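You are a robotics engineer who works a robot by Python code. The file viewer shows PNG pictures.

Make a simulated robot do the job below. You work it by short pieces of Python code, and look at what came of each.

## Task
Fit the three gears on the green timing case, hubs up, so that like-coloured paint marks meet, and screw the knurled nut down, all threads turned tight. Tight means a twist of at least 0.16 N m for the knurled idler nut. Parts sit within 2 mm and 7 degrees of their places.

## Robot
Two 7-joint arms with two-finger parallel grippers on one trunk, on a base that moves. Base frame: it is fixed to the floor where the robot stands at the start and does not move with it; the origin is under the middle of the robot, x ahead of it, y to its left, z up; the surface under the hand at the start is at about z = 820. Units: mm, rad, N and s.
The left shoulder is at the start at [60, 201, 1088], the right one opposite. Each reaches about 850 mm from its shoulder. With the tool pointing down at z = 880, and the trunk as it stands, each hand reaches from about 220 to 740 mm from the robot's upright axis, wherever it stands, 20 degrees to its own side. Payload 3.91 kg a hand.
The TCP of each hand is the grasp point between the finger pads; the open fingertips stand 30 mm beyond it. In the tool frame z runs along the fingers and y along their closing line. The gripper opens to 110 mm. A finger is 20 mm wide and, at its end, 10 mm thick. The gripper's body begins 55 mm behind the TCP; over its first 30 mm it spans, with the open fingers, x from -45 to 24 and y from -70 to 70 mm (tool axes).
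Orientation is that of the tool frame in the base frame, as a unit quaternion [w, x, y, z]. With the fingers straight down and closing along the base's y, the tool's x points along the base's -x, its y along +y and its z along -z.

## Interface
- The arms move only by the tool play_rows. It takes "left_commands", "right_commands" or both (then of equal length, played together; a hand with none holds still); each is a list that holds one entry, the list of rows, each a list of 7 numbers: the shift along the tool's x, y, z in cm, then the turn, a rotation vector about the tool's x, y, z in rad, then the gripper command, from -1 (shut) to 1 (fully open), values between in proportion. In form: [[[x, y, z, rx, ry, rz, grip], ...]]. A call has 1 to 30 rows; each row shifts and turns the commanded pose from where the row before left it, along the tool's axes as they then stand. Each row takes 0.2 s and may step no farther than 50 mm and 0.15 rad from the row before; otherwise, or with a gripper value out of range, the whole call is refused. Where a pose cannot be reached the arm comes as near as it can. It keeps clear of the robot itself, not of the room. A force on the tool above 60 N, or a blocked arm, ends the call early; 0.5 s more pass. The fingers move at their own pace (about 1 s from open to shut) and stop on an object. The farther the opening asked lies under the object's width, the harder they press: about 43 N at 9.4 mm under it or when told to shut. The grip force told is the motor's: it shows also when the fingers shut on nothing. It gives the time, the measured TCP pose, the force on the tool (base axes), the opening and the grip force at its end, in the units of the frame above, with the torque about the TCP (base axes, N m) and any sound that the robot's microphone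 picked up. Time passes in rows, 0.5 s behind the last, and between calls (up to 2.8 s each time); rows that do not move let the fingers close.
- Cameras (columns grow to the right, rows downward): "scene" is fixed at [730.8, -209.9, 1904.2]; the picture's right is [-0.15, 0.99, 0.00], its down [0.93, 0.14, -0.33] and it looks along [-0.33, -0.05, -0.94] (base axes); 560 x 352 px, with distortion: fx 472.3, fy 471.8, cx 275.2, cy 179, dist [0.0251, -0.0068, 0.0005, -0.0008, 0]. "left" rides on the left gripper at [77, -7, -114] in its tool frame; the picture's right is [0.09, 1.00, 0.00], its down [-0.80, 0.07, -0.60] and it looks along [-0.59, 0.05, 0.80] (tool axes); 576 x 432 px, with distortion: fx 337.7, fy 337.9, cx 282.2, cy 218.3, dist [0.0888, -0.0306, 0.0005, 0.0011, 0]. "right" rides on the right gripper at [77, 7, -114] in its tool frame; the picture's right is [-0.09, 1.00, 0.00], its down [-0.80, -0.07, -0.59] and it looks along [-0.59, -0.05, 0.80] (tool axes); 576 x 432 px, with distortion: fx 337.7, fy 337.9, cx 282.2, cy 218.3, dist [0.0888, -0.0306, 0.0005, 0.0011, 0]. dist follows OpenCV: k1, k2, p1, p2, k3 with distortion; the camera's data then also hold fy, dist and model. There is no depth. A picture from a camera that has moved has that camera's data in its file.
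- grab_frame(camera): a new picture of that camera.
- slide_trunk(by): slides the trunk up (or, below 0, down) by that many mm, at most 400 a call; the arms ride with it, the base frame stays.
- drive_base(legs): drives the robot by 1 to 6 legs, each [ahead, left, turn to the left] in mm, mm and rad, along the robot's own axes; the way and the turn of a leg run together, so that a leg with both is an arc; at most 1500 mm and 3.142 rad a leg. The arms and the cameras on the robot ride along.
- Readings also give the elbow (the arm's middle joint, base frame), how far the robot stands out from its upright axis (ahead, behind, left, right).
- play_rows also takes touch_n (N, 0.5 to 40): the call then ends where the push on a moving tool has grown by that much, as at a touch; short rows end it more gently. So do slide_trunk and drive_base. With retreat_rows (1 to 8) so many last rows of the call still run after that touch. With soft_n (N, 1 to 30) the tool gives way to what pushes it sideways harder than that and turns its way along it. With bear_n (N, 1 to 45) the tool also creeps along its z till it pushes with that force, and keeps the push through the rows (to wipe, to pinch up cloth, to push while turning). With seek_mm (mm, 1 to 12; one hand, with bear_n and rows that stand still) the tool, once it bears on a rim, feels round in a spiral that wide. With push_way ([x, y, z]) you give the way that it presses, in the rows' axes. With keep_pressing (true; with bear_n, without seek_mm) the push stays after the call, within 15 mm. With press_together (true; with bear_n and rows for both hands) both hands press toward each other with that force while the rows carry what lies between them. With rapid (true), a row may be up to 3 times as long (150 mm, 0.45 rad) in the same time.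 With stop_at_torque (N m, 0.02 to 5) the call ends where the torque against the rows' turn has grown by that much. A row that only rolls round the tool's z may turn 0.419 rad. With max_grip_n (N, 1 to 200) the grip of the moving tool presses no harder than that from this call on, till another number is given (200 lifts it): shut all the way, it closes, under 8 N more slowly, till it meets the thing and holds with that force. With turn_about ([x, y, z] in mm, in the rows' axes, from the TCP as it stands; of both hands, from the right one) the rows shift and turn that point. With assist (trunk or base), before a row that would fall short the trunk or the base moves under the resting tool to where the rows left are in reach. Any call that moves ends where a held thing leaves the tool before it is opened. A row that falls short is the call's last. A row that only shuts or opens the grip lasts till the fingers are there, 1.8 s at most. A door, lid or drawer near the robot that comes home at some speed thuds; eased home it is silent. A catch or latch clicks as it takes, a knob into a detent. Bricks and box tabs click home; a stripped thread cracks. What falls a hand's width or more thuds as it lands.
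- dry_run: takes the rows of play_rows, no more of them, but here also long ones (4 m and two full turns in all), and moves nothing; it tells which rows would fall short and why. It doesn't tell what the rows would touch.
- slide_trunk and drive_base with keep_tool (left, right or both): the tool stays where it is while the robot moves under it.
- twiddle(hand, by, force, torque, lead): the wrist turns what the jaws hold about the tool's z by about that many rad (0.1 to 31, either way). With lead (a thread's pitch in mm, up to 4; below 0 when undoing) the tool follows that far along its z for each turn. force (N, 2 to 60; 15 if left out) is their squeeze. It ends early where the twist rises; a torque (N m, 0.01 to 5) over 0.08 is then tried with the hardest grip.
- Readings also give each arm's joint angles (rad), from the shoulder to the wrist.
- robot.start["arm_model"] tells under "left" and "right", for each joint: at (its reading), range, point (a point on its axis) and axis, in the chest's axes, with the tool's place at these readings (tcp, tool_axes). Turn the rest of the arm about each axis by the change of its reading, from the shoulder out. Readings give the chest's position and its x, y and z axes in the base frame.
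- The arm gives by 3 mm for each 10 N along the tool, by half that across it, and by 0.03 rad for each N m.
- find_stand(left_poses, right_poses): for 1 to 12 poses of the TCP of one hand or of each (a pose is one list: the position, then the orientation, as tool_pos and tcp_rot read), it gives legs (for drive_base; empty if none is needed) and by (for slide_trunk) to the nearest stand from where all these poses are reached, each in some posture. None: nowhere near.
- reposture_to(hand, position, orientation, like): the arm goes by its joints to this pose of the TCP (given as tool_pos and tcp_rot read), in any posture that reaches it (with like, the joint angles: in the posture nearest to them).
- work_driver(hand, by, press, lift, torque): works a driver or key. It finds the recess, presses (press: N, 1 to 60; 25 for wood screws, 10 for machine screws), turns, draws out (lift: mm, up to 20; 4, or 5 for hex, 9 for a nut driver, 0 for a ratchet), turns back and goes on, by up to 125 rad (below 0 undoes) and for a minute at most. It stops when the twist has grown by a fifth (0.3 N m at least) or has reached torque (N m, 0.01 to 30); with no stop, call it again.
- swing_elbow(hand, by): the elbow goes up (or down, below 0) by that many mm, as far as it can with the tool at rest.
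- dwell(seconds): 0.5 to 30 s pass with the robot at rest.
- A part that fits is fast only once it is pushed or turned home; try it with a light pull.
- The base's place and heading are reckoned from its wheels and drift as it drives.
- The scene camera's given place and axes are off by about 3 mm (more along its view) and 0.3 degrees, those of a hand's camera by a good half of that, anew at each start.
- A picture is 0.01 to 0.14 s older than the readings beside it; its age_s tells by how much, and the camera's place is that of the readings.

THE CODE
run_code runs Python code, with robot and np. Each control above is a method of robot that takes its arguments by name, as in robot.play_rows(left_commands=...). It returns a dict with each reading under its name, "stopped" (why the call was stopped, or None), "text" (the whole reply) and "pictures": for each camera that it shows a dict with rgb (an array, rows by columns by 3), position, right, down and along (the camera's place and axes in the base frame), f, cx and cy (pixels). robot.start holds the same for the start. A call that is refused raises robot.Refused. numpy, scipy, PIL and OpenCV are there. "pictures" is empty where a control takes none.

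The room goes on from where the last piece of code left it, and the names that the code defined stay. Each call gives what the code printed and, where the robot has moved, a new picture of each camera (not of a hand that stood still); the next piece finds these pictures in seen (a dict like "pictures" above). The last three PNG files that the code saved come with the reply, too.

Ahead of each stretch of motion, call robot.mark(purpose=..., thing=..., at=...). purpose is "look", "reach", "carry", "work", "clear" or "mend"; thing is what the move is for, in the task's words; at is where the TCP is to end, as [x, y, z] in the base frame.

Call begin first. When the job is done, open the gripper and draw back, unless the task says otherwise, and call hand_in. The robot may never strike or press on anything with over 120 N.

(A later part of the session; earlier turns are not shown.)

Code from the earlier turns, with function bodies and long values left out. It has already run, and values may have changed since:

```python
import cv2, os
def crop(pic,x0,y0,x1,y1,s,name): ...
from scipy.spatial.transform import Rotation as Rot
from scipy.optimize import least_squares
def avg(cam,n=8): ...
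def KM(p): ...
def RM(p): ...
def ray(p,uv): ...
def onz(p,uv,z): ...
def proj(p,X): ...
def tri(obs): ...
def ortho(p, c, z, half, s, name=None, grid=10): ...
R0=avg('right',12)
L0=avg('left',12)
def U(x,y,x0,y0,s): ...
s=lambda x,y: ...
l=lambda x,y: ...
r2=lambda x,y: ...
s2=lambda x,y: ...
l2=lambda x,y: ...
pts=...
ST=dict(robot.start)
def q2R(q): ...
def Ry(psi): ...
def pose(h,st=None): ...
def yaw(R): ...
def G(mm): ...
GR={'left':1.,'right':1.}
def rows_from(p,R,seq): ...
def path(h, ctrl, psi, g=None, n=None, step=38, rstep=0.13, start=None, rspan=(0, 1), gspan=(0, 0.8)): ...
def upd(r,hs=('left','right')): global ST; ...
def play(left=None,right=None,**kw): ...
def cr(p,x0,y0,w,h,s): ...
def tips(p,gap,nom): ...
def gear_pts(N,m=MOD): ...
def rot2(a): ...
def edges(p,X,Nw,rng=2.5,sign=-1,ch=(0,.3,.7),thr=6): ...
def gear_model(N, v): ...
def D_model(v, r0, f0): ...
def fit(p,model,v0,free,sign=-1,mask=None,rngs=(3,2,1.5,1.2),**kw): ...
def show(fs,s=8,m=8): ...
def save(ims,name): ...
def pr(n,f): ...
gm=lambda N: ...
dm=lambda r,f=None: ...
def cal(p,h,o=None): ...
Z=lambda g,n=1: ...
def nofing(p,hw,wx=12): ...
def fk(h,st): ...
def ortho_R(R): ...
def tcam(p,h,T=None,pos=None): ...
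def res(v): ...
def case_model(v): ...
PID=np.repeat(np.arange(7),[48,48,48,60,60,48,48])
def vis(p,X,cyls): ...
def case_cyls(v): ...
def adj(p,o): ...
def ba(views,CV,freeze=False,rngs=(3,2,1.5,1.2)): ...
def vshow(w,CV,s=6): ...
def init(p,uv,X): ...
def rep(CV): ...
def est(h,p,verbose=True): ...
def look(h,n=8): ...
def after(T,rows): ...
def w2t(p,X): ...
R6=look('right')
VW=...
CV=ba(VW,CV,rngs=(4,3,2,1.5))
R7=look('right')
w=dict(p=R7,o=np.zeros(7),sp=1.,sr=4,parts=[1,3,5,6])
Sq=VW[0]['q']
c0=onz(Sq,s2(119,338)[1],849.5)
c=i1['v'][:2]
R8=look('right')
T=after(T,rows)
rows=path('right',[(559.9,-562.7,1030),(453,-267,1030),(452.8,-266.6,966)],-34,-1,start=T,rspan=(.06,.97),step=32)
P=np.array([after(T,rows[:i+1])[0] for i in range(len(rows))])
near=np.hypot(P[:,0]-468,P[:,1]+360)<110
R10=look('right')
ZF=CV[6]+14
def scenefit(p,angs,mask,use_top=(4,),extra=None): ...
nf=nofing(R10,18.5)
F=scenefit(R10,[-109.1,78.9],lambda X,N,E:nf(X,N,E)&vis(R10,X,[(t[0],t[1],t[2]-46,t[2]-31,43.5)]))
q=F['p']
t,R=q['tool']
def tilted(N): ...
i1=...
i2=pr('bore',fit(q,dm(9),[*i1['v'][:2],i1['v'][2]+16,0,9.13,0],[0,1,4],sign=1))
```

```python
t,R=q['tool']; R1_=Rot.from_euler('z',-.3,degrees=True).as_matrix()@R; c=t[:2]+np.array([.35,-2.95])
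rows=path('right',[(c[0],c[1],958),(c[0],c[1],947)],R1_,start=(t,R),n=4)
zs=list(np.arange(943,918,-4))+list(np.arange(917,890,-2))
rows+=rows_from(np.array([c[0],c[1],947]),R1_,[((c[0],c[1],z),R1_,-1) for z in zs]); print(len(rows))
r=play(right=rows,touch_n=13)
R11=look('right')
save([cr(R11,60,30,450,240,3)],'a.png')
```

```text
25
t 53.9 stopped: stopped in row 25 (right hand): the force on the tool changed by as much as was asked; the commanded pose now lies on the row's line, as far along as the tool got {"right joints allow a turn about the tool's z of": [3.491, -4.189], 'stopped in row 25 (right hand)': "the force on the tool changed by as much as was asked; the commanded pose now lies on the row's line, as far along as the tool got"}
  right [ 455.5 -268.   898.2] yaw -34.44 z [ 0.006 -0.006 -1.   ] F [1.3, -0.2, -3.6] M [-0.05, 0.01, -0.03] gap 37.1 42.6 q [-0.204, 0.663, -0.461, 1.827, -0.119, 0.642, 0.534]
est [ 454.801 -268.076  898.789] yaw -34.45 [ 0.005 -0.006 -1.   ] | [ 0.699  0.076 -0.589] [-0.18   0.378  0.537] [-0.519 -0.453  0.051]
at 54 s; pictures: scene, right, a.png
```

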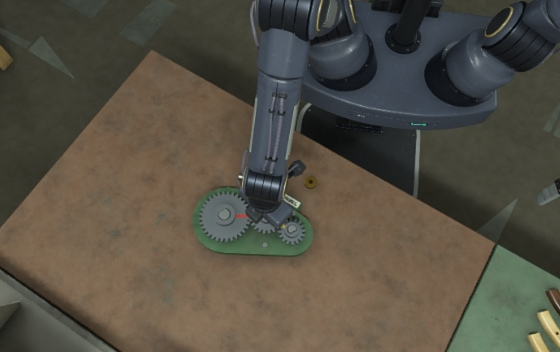

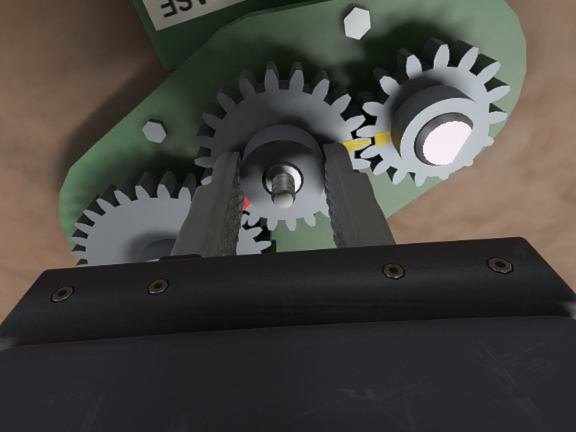

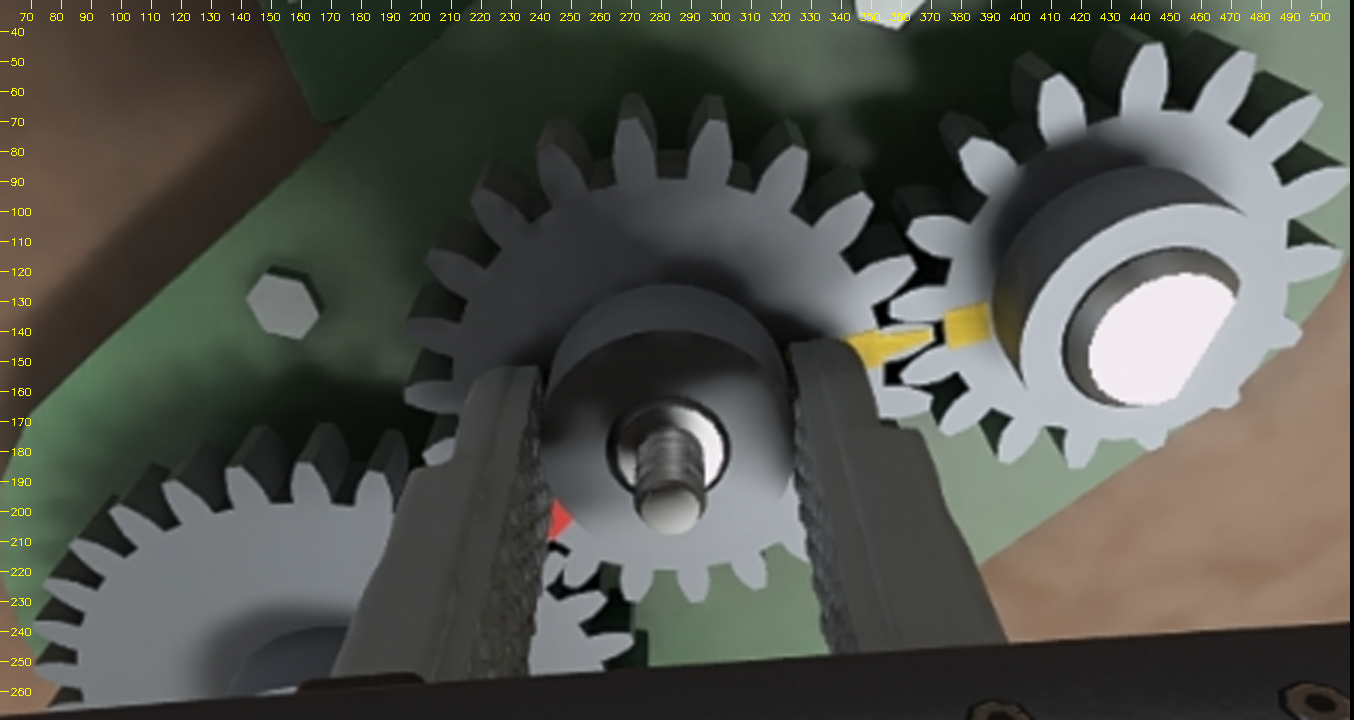

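```python
t,R=R11['tool']; nf=nofing(R11,18.5)
F=scenefit(R11,[-109.0,78.9],lambda X,N,E:nf(X,N,E)); q=F['p']
i1=pr('idler',fit(q,gm(22),[CV[2],CV[3],ZF,66.3,0,0.056,0.165],[0,1,2,3],thr=4,rngs=(2,1.5,1.2),mask=nofing(q,18.5)))
assert abs(i1['v'][2]-ZF)<1.2
X,e=tri([(VW[0]['q'],pts['nut'][0][1]),(VW[1]['q'],pts['nut'][1][1])]); print('nut',X,e)
T=q['tool']; c=X[:2]
rows=None
GR['right']=G(52)
rows=path('right',[(T[0][0],T[0][1],1020),(c[0]+10,c[1]-10,990),(c[0],c[1],900)],15,G(56),start=T,rspan=(.2,1),gspan=(.4,.5),step=32)
P=np.array([after(T,rows[:i+1])[0] for i in range(len(rows))]); print(P)
d=robot.dry_run(right_commands=[rows])['text']; print(d); assert 'every row' in d
robot.mark(purpose='clear',thing='idler gear',at=[454,-268,950])
r=play(right=Z(G(52)))
robot.mark(purpose='reach',thing='knurled nut',at=[float(c[0]),float(c[1]),851])
r=play(right=rows)
R12=look('right'); S1=look('scene')
save([cr(R12,230,80,110,110,7),cr(S1,190,180,130,80,5)],'a.png')
```

```text
scenefit [  -0.655   -0.118   -0.466    0.561   -0.163    0.863 -108.803   78.897   -0.023   -0.226    0.109   -0.256   -0.1  ] n 166 marks: big 99.32 small 247.65
idler [ 453.354 -267.562  866.976   66.068    0.       0.056    0.165] n 75 rms 0.16
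nut [ 344.448 -177.022  832.165] [array([ 0.083, -0.031]), array([-0.215,  0.11 ])]
[[ 454.17  -268.047  902.294]
 [ 453.653 -267.627  913.375]
 [ 451.463 -265.846  930.048]
 [ 445.525 -261.011  950.023]
 [ 433.168 -250.935  968.622]
 [ 414.231 -235.449  978.388]
 [ 393.383 -218.325  976.046]
 [ 374.964 -203.093  964.565]
 [ 360.957 -191.389  948.05 ]
 [ 351.849 -183.645  930.29 ]
 [ 346.972 -179.373  914.678]
 [ 344.947 -177.508  903.927]
 [ 344.448 -177.022  900.   ]]
every row is in reach
t 55.5 stopped: None {'left_mean force': [-0.1, -0.02, 0.16], 'right_mean force': [0.46, -0.13, -0.19], "right joints allow a turn about the tool's z of": [3.491, -4.189]}
  right [ 455.3 -268.5  898. ] yaw -34.33 z [ 0.003 -0.003 -1.   ] F [0.1, 1.3, 0.4] M [0.07, 0.01, 0.03] gap 52.0 0.5 q [-0.199, 0.665, -0.461, 1.827, -0.119, 0.642, 0.531]
t 58.3 stopped: None {"right joints allow a turn about the tool's z of": [4.189, -3.84]}
  right [ 343.3 -177.3  899.9] yaw 14.82 z [-0.001  0.004 -1.   ] F [0.6, 0.3, 0.5] M [0.03, 0.03, -0.02] gap 56.1 0.1 q [-0.379, 0.531, -0.33, 2.241, -0.414, 0.459, 0.208]
est [ 343.549 -177.074  899.159] yaw 14.85 [-0.001  0.003 -1.   ] | [-0.249 -0.226  0.741] [-0.12   0.196  0.51 ] [ 0.369  0.03  -1.251]
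at 58 s; pictures: scene, right, a.png
```

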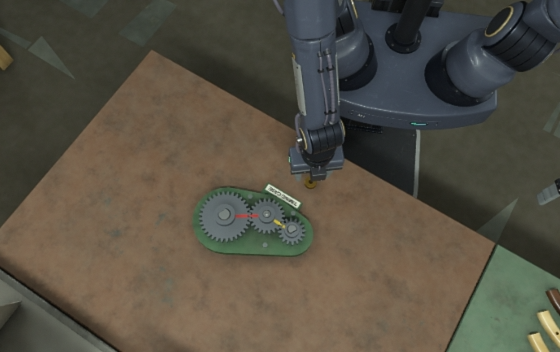

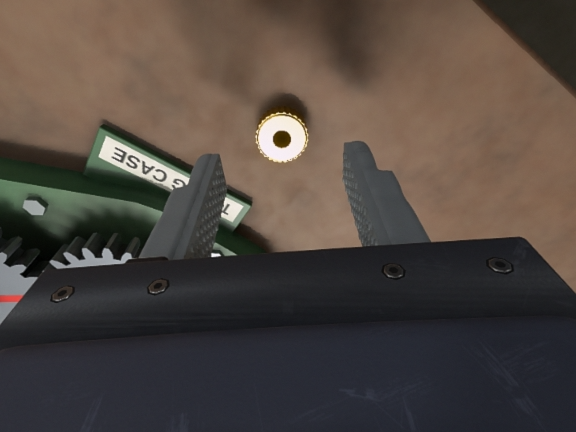

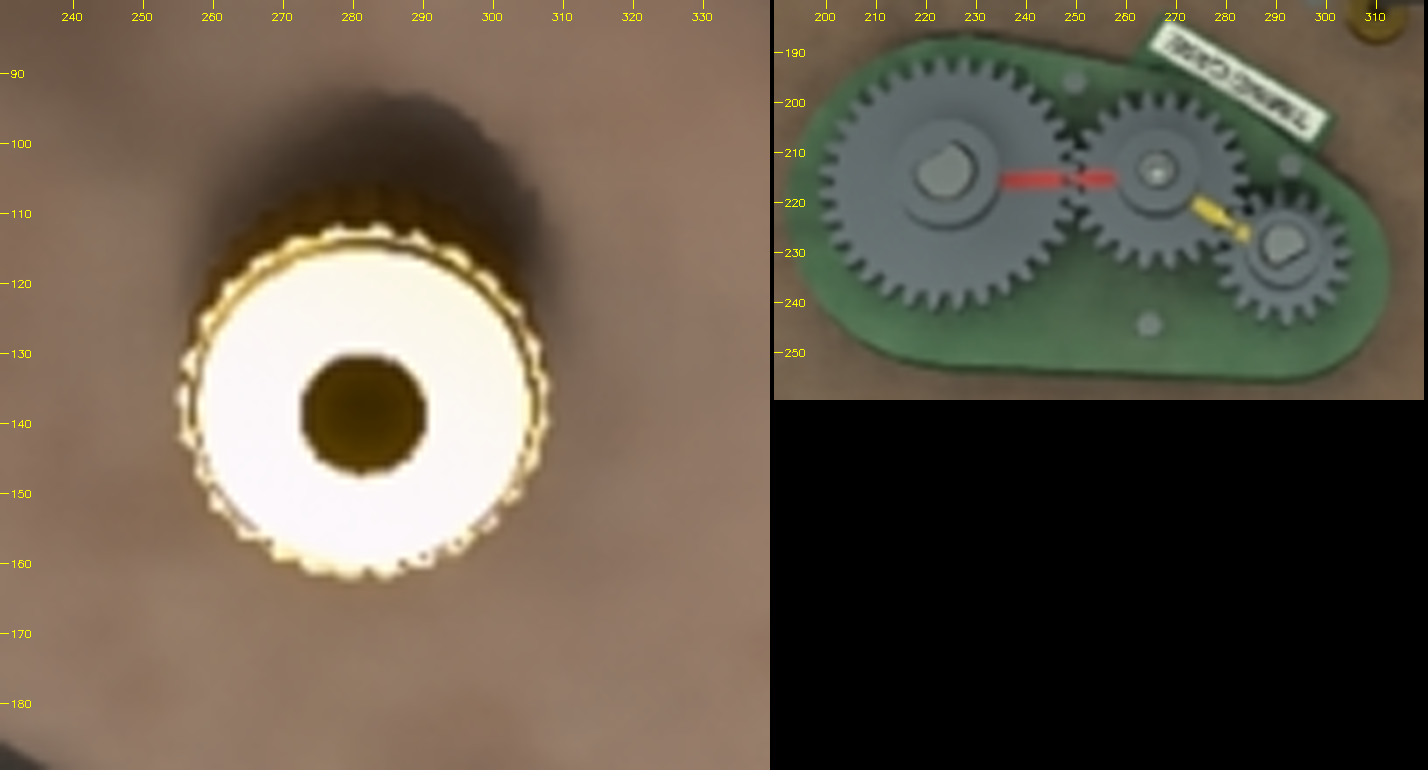

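```python
for z in(828,831,834):
    n1=fit(R12,dm(5),[344,-177,z,0,5.1,0],[0,1,4],sign=1,rngs=(4,2,1.5)); n2=fit(R12,dm(5),[*n1['v'][:3],0,13.8,0],[0,1,4],rngs=(1.5,1.2))
    m1=fit(VW[1]['q'],dm(5),[*onz(VW[1]['q'],pts['nut'][1][1],z),0,5.1,0],[0,1,4],sign=1,rngs=(2,1.5),ch=(.7,.3,0))
    print(z,n1['v'],n2['v'],m1['v'])
print(onz(R12,(281,111.5),830),[onz(R12,(280.5,106),z) for z in(817,819,821)])
# table height from the foot of the idler's teeth / label corners
print('lab1',tri([(R12,(108.5,137.5)),(VW[1]['q'],pts['lab1'][1][1]),(VW[2]['q'],pts['lab1'][2][1])]))
def unroll(p,r_=5):
    a0=np.arctan2(p['position'][1]-CV[3],p['position'][0]-CV[2]); A,Zz=np.meshgrid(a0+np.linspace(-1.2,1.2,400),np.linspace(901,882,760))
    uv=proj(p,np.stack([CV[2]+r_*np.cos(A),CV[3]+r_*np.sin(A),Zz],-1)).astype(np.float32)
    return np.clip(cv2.remap(p['rgbf'],uv[...,0],uv[...,1],cv2.INTER_CUBIC)*1.6,0,255).astype(np.uint8)
save([unroll(w['q']),cr(R7,495,35,75,65,11)],'a.png')
```

```text
828 [ 347.281 -176.73   828.       0.       5.278    0.   ] [ 347.129 -176.766  828.       0.      13.731    0.   ] [ 345.615 -175.254  828.       0.       5.088    0.   ]
831 [ 346.008 -176.958  831.       0.       5.193    0.   ] [ 345.858 -176.992  831.       0.      13.51     0.   ] [ 344.796 -176.292  831.       0.       5.048    0.   ]
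834 [ 344.734 -177.185  834.       0.       5.108    0.   ] [ 344.598 -177.214  834.       0.      13.298    0.   ] [ 343.977 -177.33   834.       0.       5.008    0.   ]
[ 330.968 -179.796  830.   ] [array([ 332.324, -179.84 ,  817.   ]), array([ 331.673, -179.951,  819.   ]), array([ 331.023, -180.062,  821.   ])]
lab1 (array([ 363.26 , -275.776,  826.865]), [array([-2.334, -2.466]), array([0.734, 0.559]), array([0.659, 0.755])])
at 58 s; pictures: a.png
```

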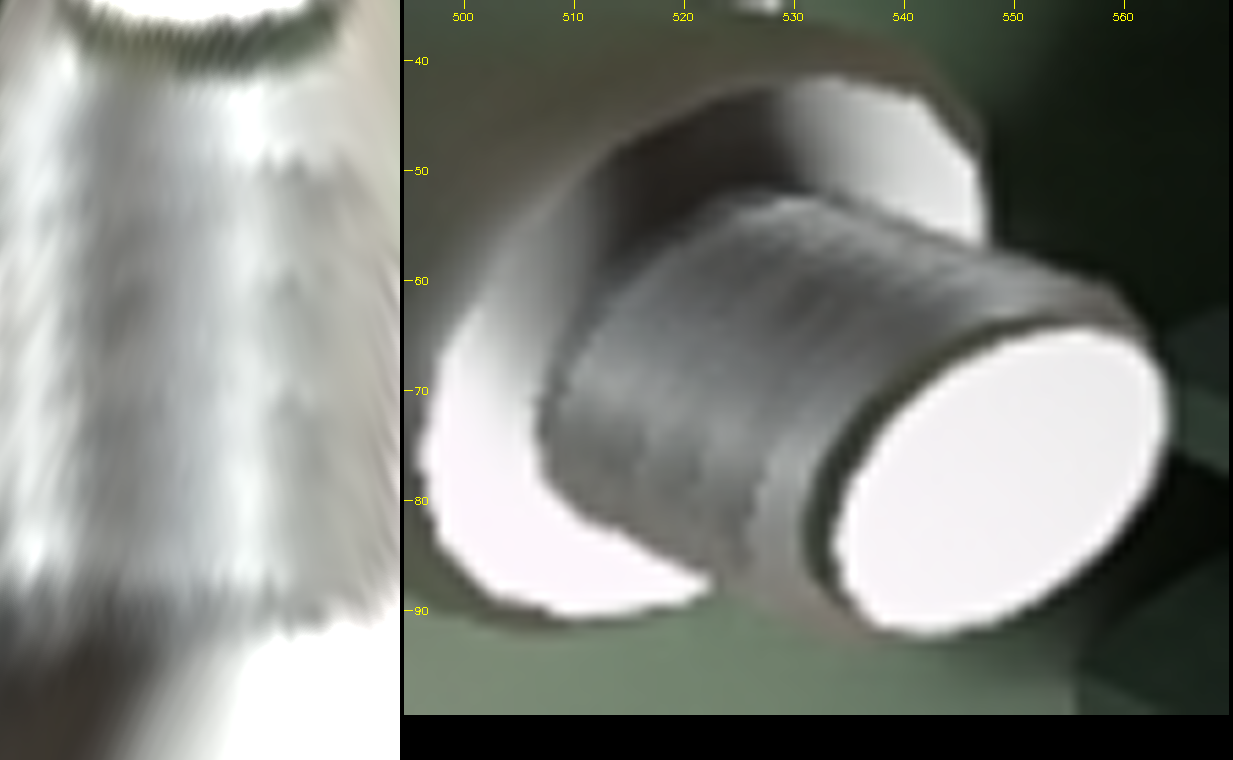

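```python
T=R12['tool']
rows=path('right',[(346.0,-176.9,880),(346.0,-176.9,851)],15,G(46),n=6,start=T)+Z(G(46))+Z(-1)
r=play(right=rows); Tc=after(T,rows)
R13=look('right'); t,R=R13['tool']
for z in(828,831,834):
    n1=fit(R13,dm(5),[346,-177,z,0,5.1,0],[0,1,4],sign=1,rngs=(5,3,2,1.5),ch=(.7,.3,0)); print(z,n1['v'],w2t(R13,n1['v'][:3]))
save([cr(R13,225,120,120,100,8)],'a.png')
```

```text
t 60.7 stopped: None {'left_mean force': [0.12, 0.26, -0.05], 'right_mean force': [0.45, -0.19, 0.99], "right joints allow a turn about the tool's z of": [4.363, -4.014]}
  right [ 345.2 -177.4  851.7] yaw 15.29 z [ 0.001 -0.004 -1.   ] F [0.9, -0.6, 2.1] M [0.04, -0.02, 0.0] gap 28.8 43.5 q [-0.354, 0.707, -0.361, 2.231, -0.44, 0.288, 0.229]
est [ 345.354 -177.289  851.563] yaw 15.33 [-0.    -0.005 -1.   ] | [-0.154 -0.111  0.137] [-0.302  0.097  0.239] [ 0.456  0.014 -0.376]
828 [ 347.717 -177.112  828.       0.       5.403    0.   ] [-2.366 -0.344 23.561]
831 [ 346.039 -177.406  831.       0.       5.287    0.   ] [-0.665 -0.197 20.563]
834 [ 344.361 -177.699  834.       0.       5.17     0.   ] [ 1.036 -0.051 17.565]
at 61 s; pictures: scene, right, a.png
```

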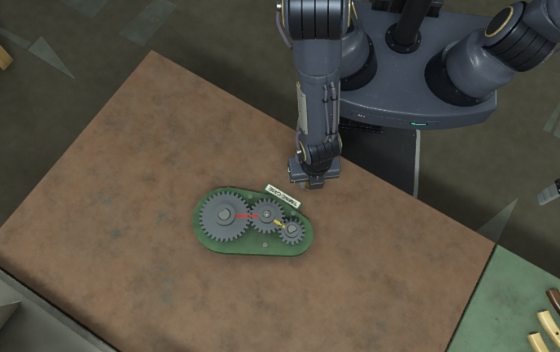

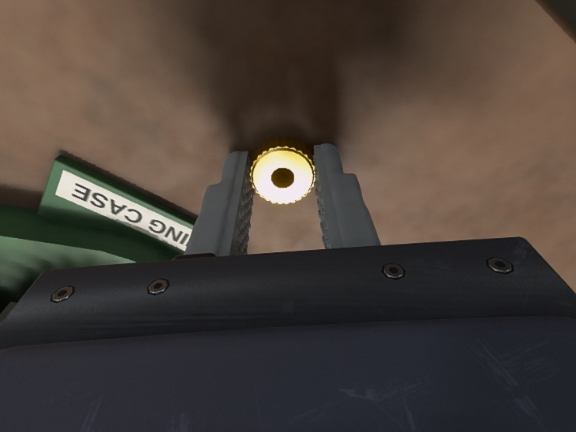

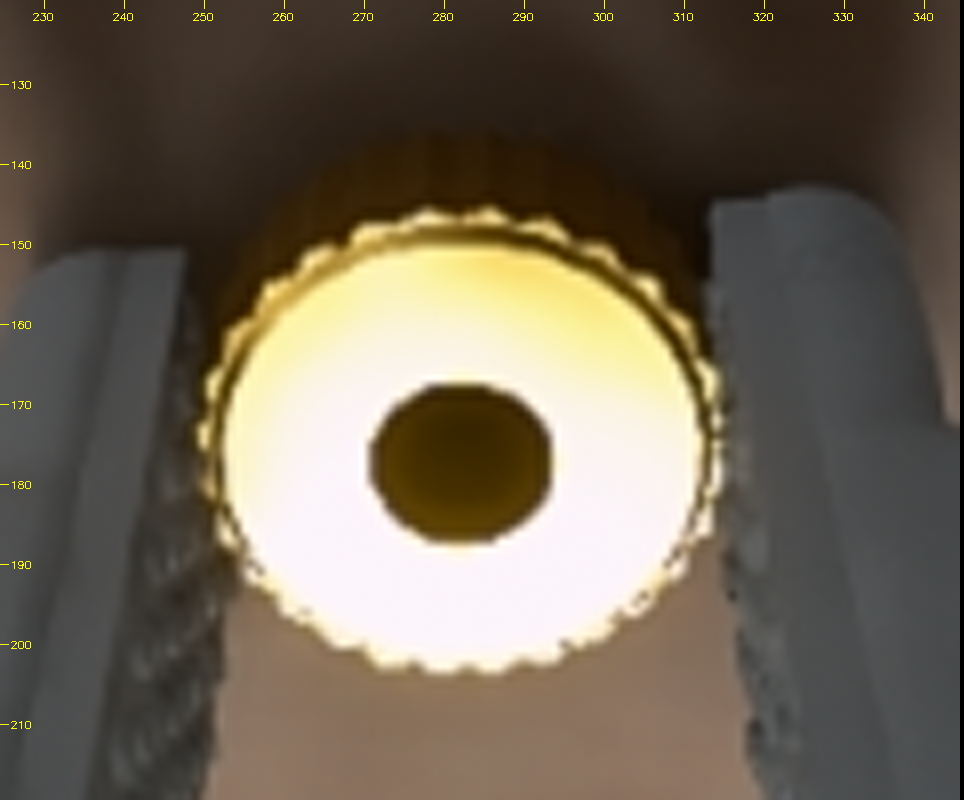

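```python
T=((R13['tool'][0]+Tc[0])/2,ortho_R(R13['tool'][1]+Tc[1]))
rows=path('right',[(345.7,-177,1000),(445,-260,1000),(453.3,-267.1,952)],100,-1,start=T,rspan=(.08,1),step=30,rstep=.14)
P=np.array([after(T,rows[:i+1])[0] for i in range(len(rows))]); print(len(rows),P[::3])
d=robot.dry_run(right_commands=[rows])['text']; print(d); assert 'every row' in d
robot.mark(purpose='carry',thing='knurled nut',at=[453.3,-267.1,930])
r=play(right=rows)
R14=look('right'); t,R=R14['tool']; nf=nofing(R14,14.4)
F=scenefit(R14,[-108.9,78.9],lambda X,N,E:nf(X,N,E)&vis(R14,X,[(t[0],t[1],t[2]-32,t[2]-19,16.5),(CV[2],CV[3],ZF,ZF+16,20)]),use_top=()); q=F['p']; t,R=q['tool']; print(t,yaw(R),R[:,2])
i1=pr('idler',fit(q,gm(22),[CV[2],CV[3],ZF,66.1,0,0.056,0.165],[0,1,2,3],thr=4,rngs=(3,2,1.5,1.2),mask=lambda X,N,E:nf(X,N,E)&vis(q,X,[(t[0],t[1],t[2]-32,t[2]-19,16.5)])))
n1=pr('nut',fit(q,dm(5),[t[0],t[1],t[2]-19.3,0,5.2,0],[0,1,4],sign=1,rngs=(3,2,1.5),ch=(.7,.3,0))); print(w2t(q,n1['v'][:3]))
save([cr(R14,180,20,210,220,4)],'a.png')
```

```text
18 [[ 345.684 -177.099  853.394]
 [ 347.153 -178.305  881.103]
 [ 357.948 -187.294  928.572]
 [ 388.222 -212.576  970.562]
 [ 428.373 -246.164  979.029]
 [ 451.095 -265.231  959.566]]
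every row is in reach
t 64.8 stopped: None {"right joints allow a turn about the tool's z of": [5.76, -1.745]}
  right [ 453.9 -267.9  951.1] yaw 100.14 z [ 0.003  0.003 -1.   ] F [-0.9, 0.7, -0.3] M [0.0, 0.0, 0.0] gap 28.8 43.2 q [0.129, 0.497, 0.035, 1.808, -0.489, 0.857, -1.518]
est [ 453.188 -268.136  951.732] yaw 100.11 [ 0.004  0.002 -1.   ] | [ 0.712  0.236 -0.632] [-0.247 -0.515  0.848] [-0.465  0.279 -0.216]
scenefit [  -0.172    0.15    -0.042    0.188    1.195    2.197 -108.833   78.658   -0.044    0.01     0.055   -0.019   -0.031] n 63 marks: big 99.29 small 247.41
[ 452.709 -267.98   951.713] 100.23421582620452 [ 0.003  0.002 -1.   ]
idler [ 453.078 -266.179  866.898   65.806    0.       0.056    0.165] n 65 rms 0.09
nut [ 453.117 -267.571  932.413    0.       5.013    0.   ] n 21 rms 0.24
[-0.301 -0.412 19.302]
at 65 s; pictures: scene, right, a.png
```

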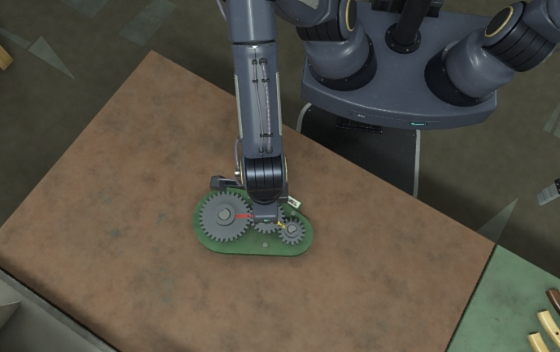

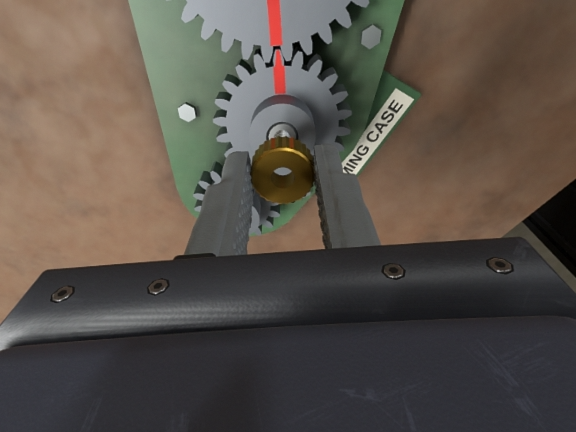

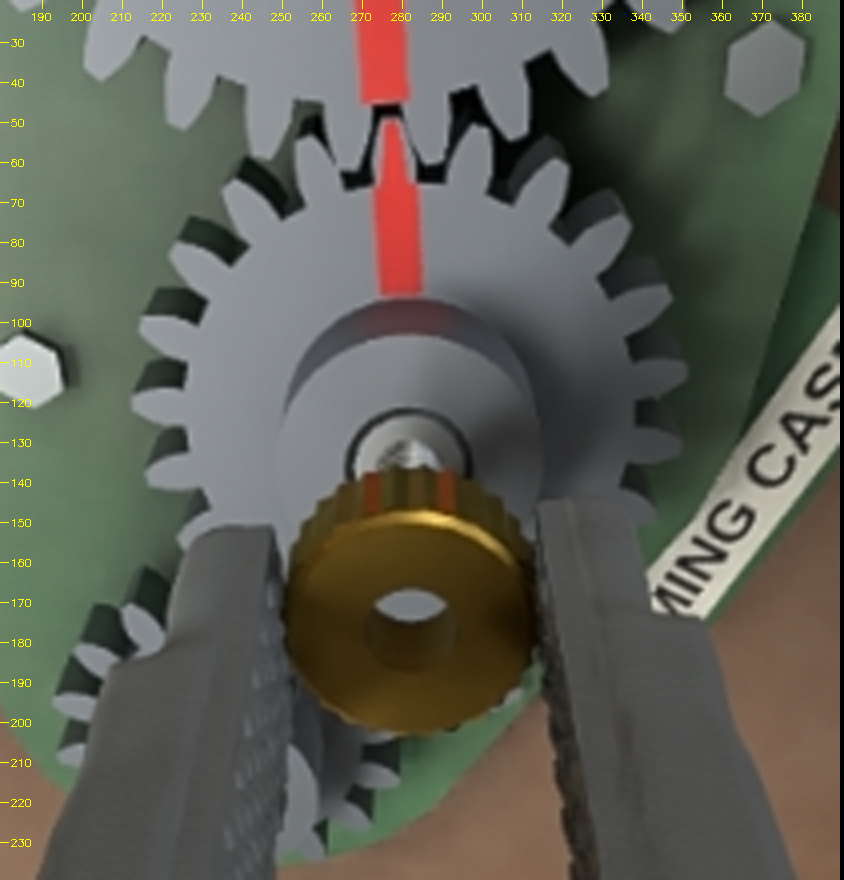

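```python
T=q['tool']
rows=path('right',[(453.0,-266.5,944),(453.0,-266.5,937)],100,start=T,n=3)+[[0,0,.15,0,0,0,-1]]*11
r=play(right=rows,touch_n=4)
R15=look('right')
def locate(p,hw=14.4):
    t,R=p['tool']; nf=nofing(p,hw)
    i1=fit(p,gm(22),[CV[2],CV[3],ZF,65.9,0,0.056,0.165],[0,1,2,3],thr=4,rngs=(4,3,2,1.5,1.2),mask=lambda X,N,E:nf(X,N,E)&vis(p,X,[(t[0],t[1],t[2]-32,t[2]-19,16.5),(CV[2],CV[3],ZF,ZF+16,20)]))
    pr('idler',i1); print(' idler face in tool',w2t(p,i1['v'][:3])); return i1
locate(R15)
save([cr(R15,200,70,170,170,5)],'a.png')
```

```text
t 68.3 stopped: stopped in row 14 (right hand): the force on the tool changed by as much as was asked; the commanded pose now lies on the row's line, as far along as the tool got {"right joints allow a turn about the tool's z of": [5.76, -1.745], 'stopped in row 14 (right hand)': "the force on the tool changed by as much as was asked; the commanded pose now lies on the row's line, as far along as the tool got"}
  right [ 454.8 -267.2  923. ] yaw 100.14 z [-0.006  0.002 -1.   ] F [0.0, 0.2, -0.8] M [0.01, 0.02, -0.03] gap 28.8 42.4 q [0.136, 0.565, 0.017, 1.815, -0.513, 0.791, -1.496]
est [ 453.987 -266.635  922.602] yaw 100.05 [-0.006  0.001 -1.   ] | [ 0.813 -0.565  0.398] [-0.642 -0.562  0.125] [-0.172  1.127 -0.523]
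idler [ 453.912 -266.346  867.289   65.731    0.       0.056    0.165] n 70 rms 0.11
 idler face in tool [-0.195 -0.29  55.313]
at 68 s; pictures: scene, right, a.png
```

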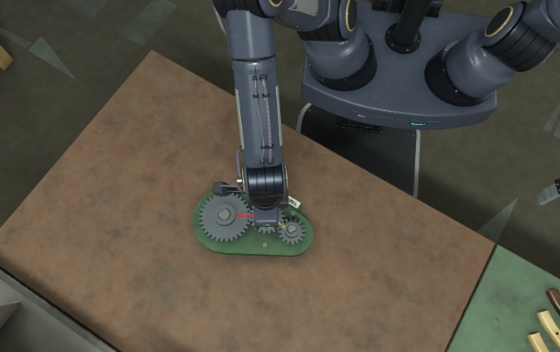

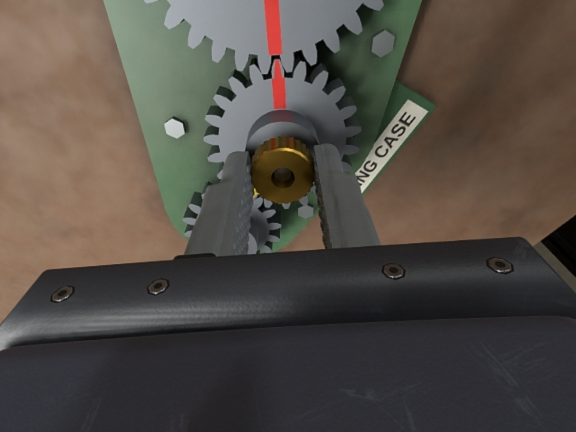

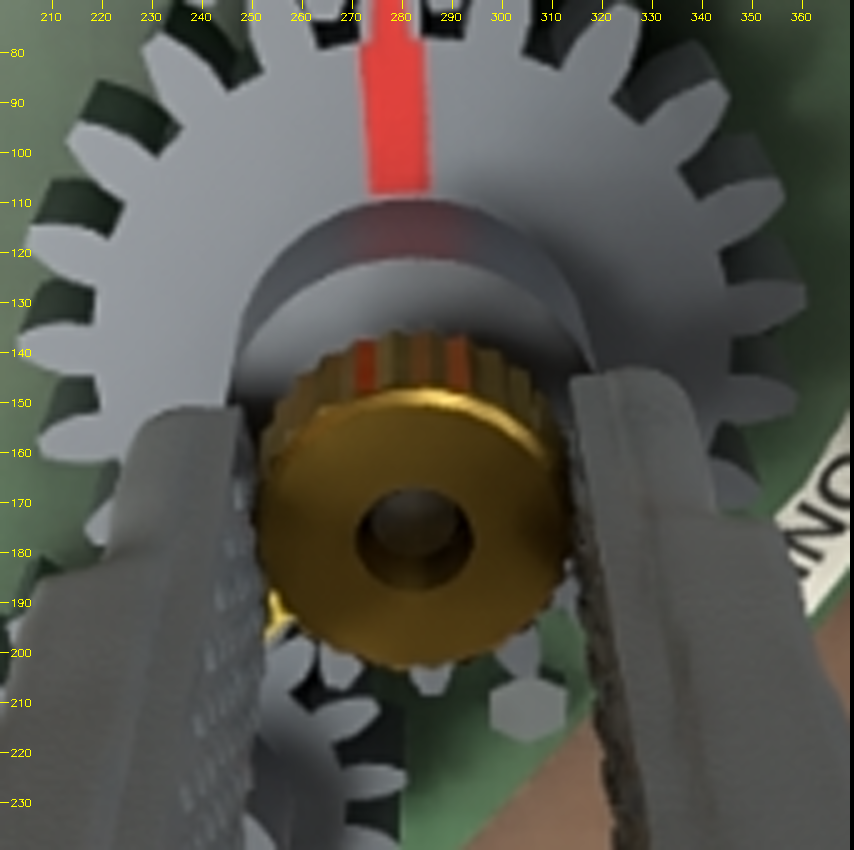

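```python
robot.mark(purpose='work',thing='knurled nut',at=[453.5,-266.6,915])
rows=[[0,0,0,0,0,a,-1] for a in [.12,.22]+[.3]*11+[.22,.12]]
print(robot.dry_run(right_commands=[rows])['text'])
r=play(right=rows,bear_n=4,stop_at_torque=.15)
R16=look('right'); locate(R16)
save([cr(R16,200,70,170,170,5)],'a.png')
```

```text
every row is in reach
t 71.7 stopped: None {"right joints allow a turn about the tool's z of": [1.745, -5.76]}
  right [ 453.6 -266.5  920.9] yaw -128.66 z [ 0.  0. -1.] F [-2.1, -3.6, 4.6] M [0.0, -0.01, 0.03] gap 28.8 43.1 q [-0.543, 0.785, -0.939, 1.82, 0.394, 0.745, 1.756]
est [ 452.895 -266.191  920.568] yaw -128.63 [ 0.001 -0.001 -1.   ] | [ 0.705 -0.309  0.332] [0.204 0.38  1.011] [-0.909 -0.071 -1.343]
idler [ 452.761 -265.872  866.217   65.038    0.       0.056    0.165] n 71 rms 0.13
 idler face in tool [ 0.173 -0.357 54.35 ]
at 72 s; pictures: scene, right, a.png
```

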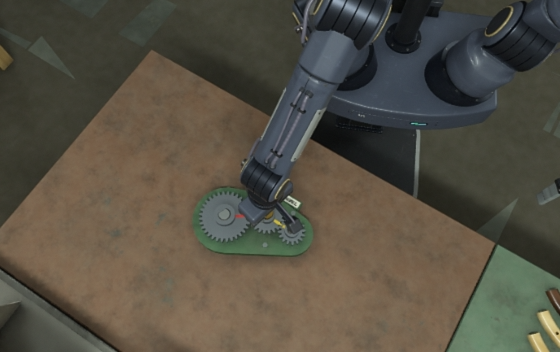

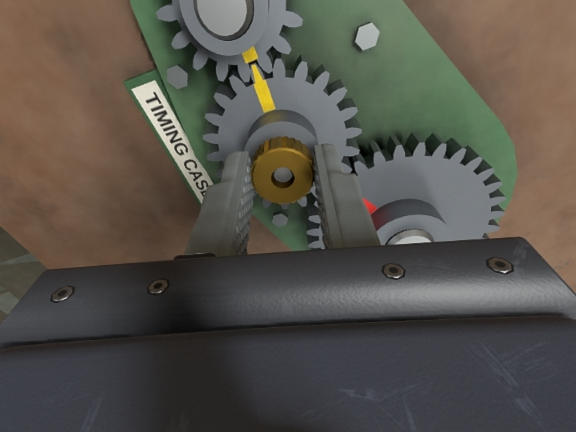

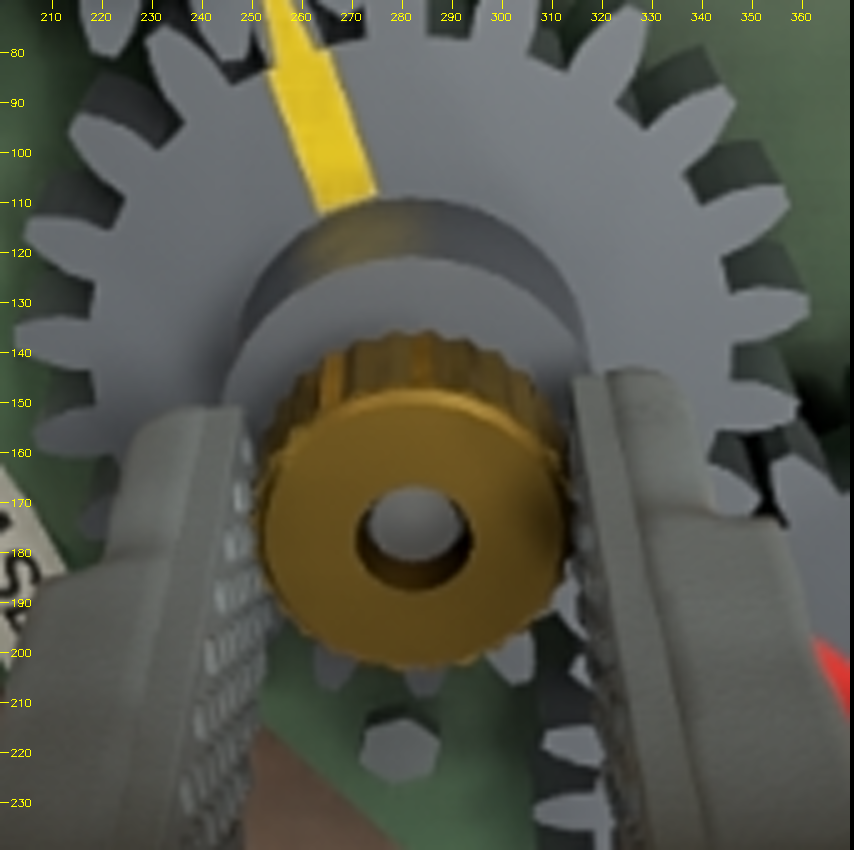

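```python
r=upd(robot.twiddle(hand='right',by=15,force=15,torque=.25,lead=1.5),['right']); print(r['text'][:400])
R17=look('right'); locate(R17)
save([cr(R17,200,70,170,170,5)],'a.png')
```

```text
t 111.8 stopped: None {'left_mean force': [0.07, -0.06, -0.12], 'right_mean force': [0.18, -0.06, -0.98], 'fingers rolled': 14.992, 'strokes': 6}
  right [ 454.2 -266.6  917.8] yaw -88.79 z [-0.007  0.007 -1.   ] F [0.7, 0.0, 0.4] M [0.02, 0.03, -0.02] gap 45.1 0.0 q [-0.396, 0.695, -0.717, 1.815, 0.148, 0.712, 1.26]
clock: 111.8
left_tool_pos: [383.3, 301.3, 1087.5]
left_tcp_rot: [-0.002, -0.131, 0.991, -0.001]
left_ft_force: [0.2, -0.9, 0.6]
left_mean force: [0.07, -0.06, -0.12]
left_moment: [-0.01, -0.02, 0.0]
left_finger_gap: 107.8
left_finger_force: 0.0
left_joint angles: [-0.283, 0.096, -0.379, 1.84, -0.335, 1.201, 0.29]
left_elbow: [91.5, 309.0, 1407.1]
right_tool_pos: [454.2, -266.6, 917.8]
right_tcp_r
est [ 453.458 -266.405  918.136] yaw -88.78 [-0.007  0.007 -1.   ] | [ 0.742 -0.195 -0.336] [-0.862  0.451  0.984] [ 0.12  -0.256 -0.648]
idler [ 453.301 -266.59   867.115   65.822    0.       0.056    0.165] n 73 rms 0.14
 idler face in tool [-0.564  0.189 51.018]
at 112 s; pictures: scene, right, a.png
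```

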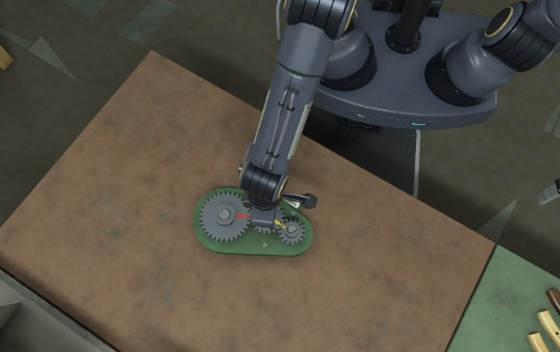

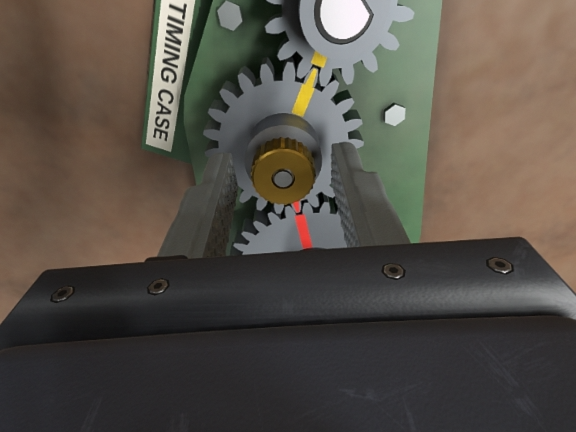

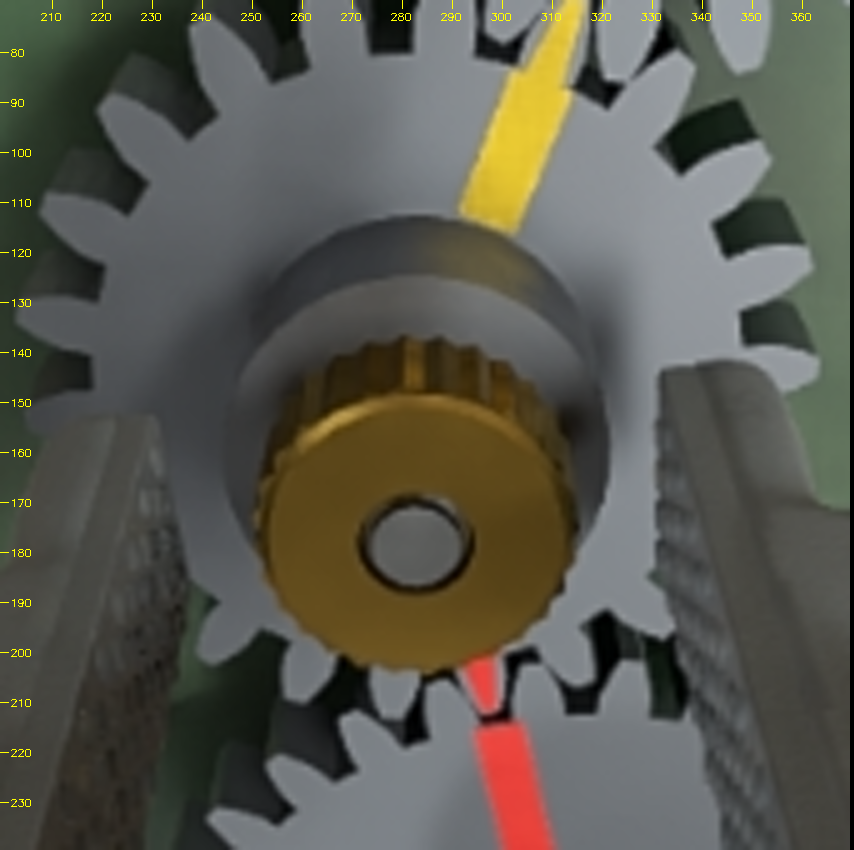

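```python
r=upd(robot.twiddle(hand='right',by=18,force=15,torque=.25,lead=1.5),['right']); print(r['text'][-600:])
R18=look('right'); locate(R18)
save([cr(R18,200,70,170,170,5)],'a.png')
```

```text
t 137.3 stopped: the twist at the wrist rose to the torque asked for {'left_mean force': [-0.04, 0.47, 0.19], 'right_mean force': [-0.15, 0.34, -0.47], 'fingers rolled': 5.76, 'strokes': 5}
  right [ 454.4 -267.7  917.5] yaw -4.24 z [-0.008  0.    -1.   ] F [0.0, 1.3, -0.6] M [0.03, -0.01, 0.02] gap 44.7 0.0 q [-0.129, 0.604, -0.339, 1.815, -0.241, 0.719, 0.105]
0.0]
right_ft_force: [0.0, 1.3, -0.6]
right_mean force: [-0.15, 0.34, -0.47]
right_moment: [0.03, -0.01, 0.02]
right_finger_gap: 44.7
right_finger_force: 0.0
right_joint angles: [-0.129, 0.604, -0.339, 1.815, -0.241, 0.719, 0.105]
right_elbow: [251.6, -277.8, 1358.4]
trunk travel left (down, up): [-533.0, 57.0]
robot x, y, heading: [-0.5, -1.2, 0.003]
stands out: [501.0, 287.0, 370.0, 329.0]
chest position: [1.7, 0.2, 1089.3]
chest axes: [[1.0, 0.0, -0.0017], [0.0, 1.0, -0.0001], [0.0017, 0.0001, 1.0]]
fingers rolled: 5.76
strokes: 5
stopped: the twist at the wrist rose to the torque asked for
est [ 453.338 -266.866  916.858] yaw -4.21 [-0.009 -0.001 -1.   ] | [ 1.062 -0.834  0.642] [-0.718  0.212  0.988] [-0.345  0.622 -1.63 ]
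idler [ 453.617 -266.602  867.079   65.707    0.       0.056    0.165] n 72 rms 0.14
 idler face in tool [-0.703  0.361 49.774]
at 137 s; pictures: scene, right, a.png
```

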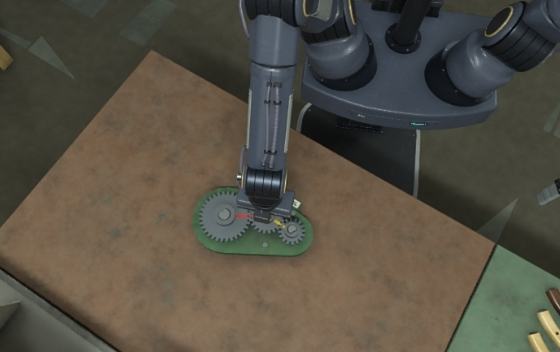

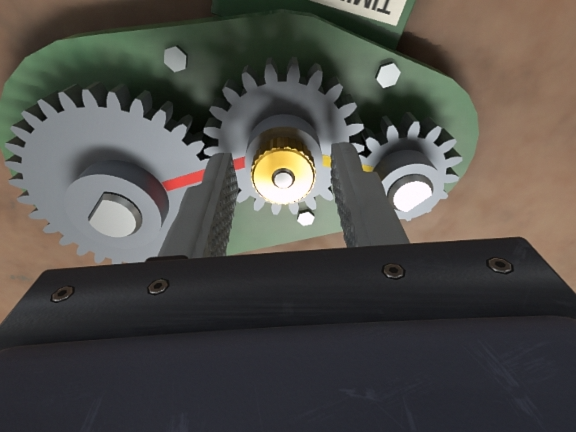

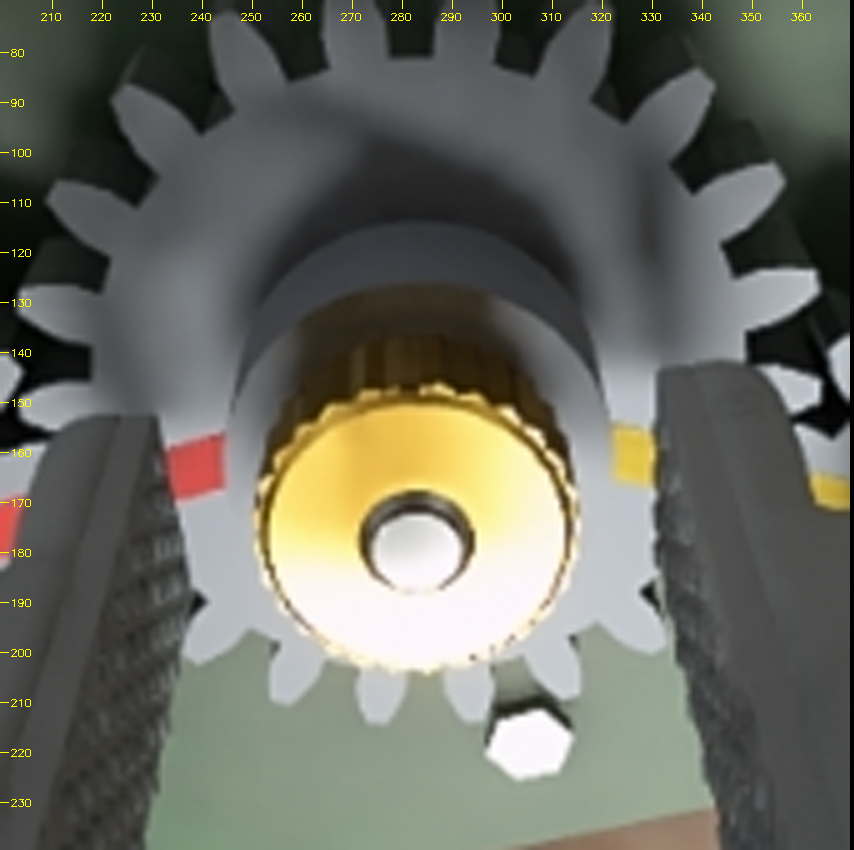

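```python
c=tcam(R14,'right')
def atx(c,uv,x):
    d=ray(c,uv)[0]; return c['position']+d*(x-c['position'][0])/d[0]
top_near=onz(c,(282,166.6),19.3); top_far=onz(c,(282.5,187.5),19.3); print(top_near,top_far)
col=R14['rgbf'][170:180,281:285,2].mean(1); print(col)
half=(col[:2].mean()+col[-2:].mean())/2; row=170+np.interp(-half,-col[2:8],np.arange(2,8)); print(row)
print('bottom of bore in tool',atx(c,(282.5,row),top_far[0]))
t,R=R18['tool']; nf=nofing(R18,22.3)
for nme,N,xy,a in(('big',32,CV[0:2],-108.9),('idler',22,CV[2:4],65.8),('small',16,CV[4:6],78.8)):
    f=pr(nme,fit(R18,gm(N),[xy[0],xy[1],ZF,a,0,0.056,0.165],[0,1,2,3],thr=6,rngs=(3,2,1.5,1.2),mask=lambda X,Nn,E:nf(X,Nn,E)&vis(R18,X,[(CV[2],CV[3],ZF,ZF+30,19),(CV[4],CV[5],ZF,ZF+17,17.5),(CV[0],CV[1],ZF,ZF+17,25)])))
n2=pr('nut top',fit(R18,dm(5),[453.6,-266.6,897.5,0,13.6,0],[0,1,4],rngs=(1.5,1.2),ch=(.5,.5,0))); print(w2t(R18,n2['v'][:3]))
```

```text
[ 5.644  0.252 19.3  ] [-5.155 -0.468 19.3  ]
[124.531 124.594 124.906 126.156 125.75   51.906  14.438   9.75    8.562   8.188]
174.8027930596699
bottom of bore in tool [-5.155 -0.449 31.268]
big [ 468.67  -360.586  867.412 -108.897    0.       0.056    0.165] n 81 rms 0.14
idler [ 453.646 -266.613  867.003   65.704    0.       0.056    0.165] n 70 rms 0.12
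small [ 480.586 -205.511  866.67    78.833    0.       0.056    0.165] n 37 rms 0.11
nut top [ 453.324 -266.76   897.5      0.      13.478    0.   ] n 46 rms 0.15
[-0.151  0.135 19.357]
at 137 s; pictures: none, as the robot has not moved
```

```python
def crg(p,x0,y0,w,h,s,g=.6):
    q=dict(p); q['rgb']=(255*(np.clip(p['rgbf'],0,255)/255)**g).astype(np.uint8); return cr(q,x0,y0,w,h,s)
save([crg(R11,250,150,65,65,11,.8),crg(R14,250,105,65,65,11,.8)],'a.png')
save([crg(R17,240,110,85,100,8),crg(R18,240,110,85,100,8)],'b.png')
save([crg(R12,245,85,75,85,7,.5),crg(R0,390,40,55,55,9,.5),crg(L0,95,0,55,40,8,.5)],'c.png')
c=tcam(R6,'right'); print('big bore bottom',atx(c,(283,178.6),-.8-14.26))
```

```text
big bore bottom [-15.06   -1.021  44.843]
at 137 s; pictures: a.png, b.png, c.png
```

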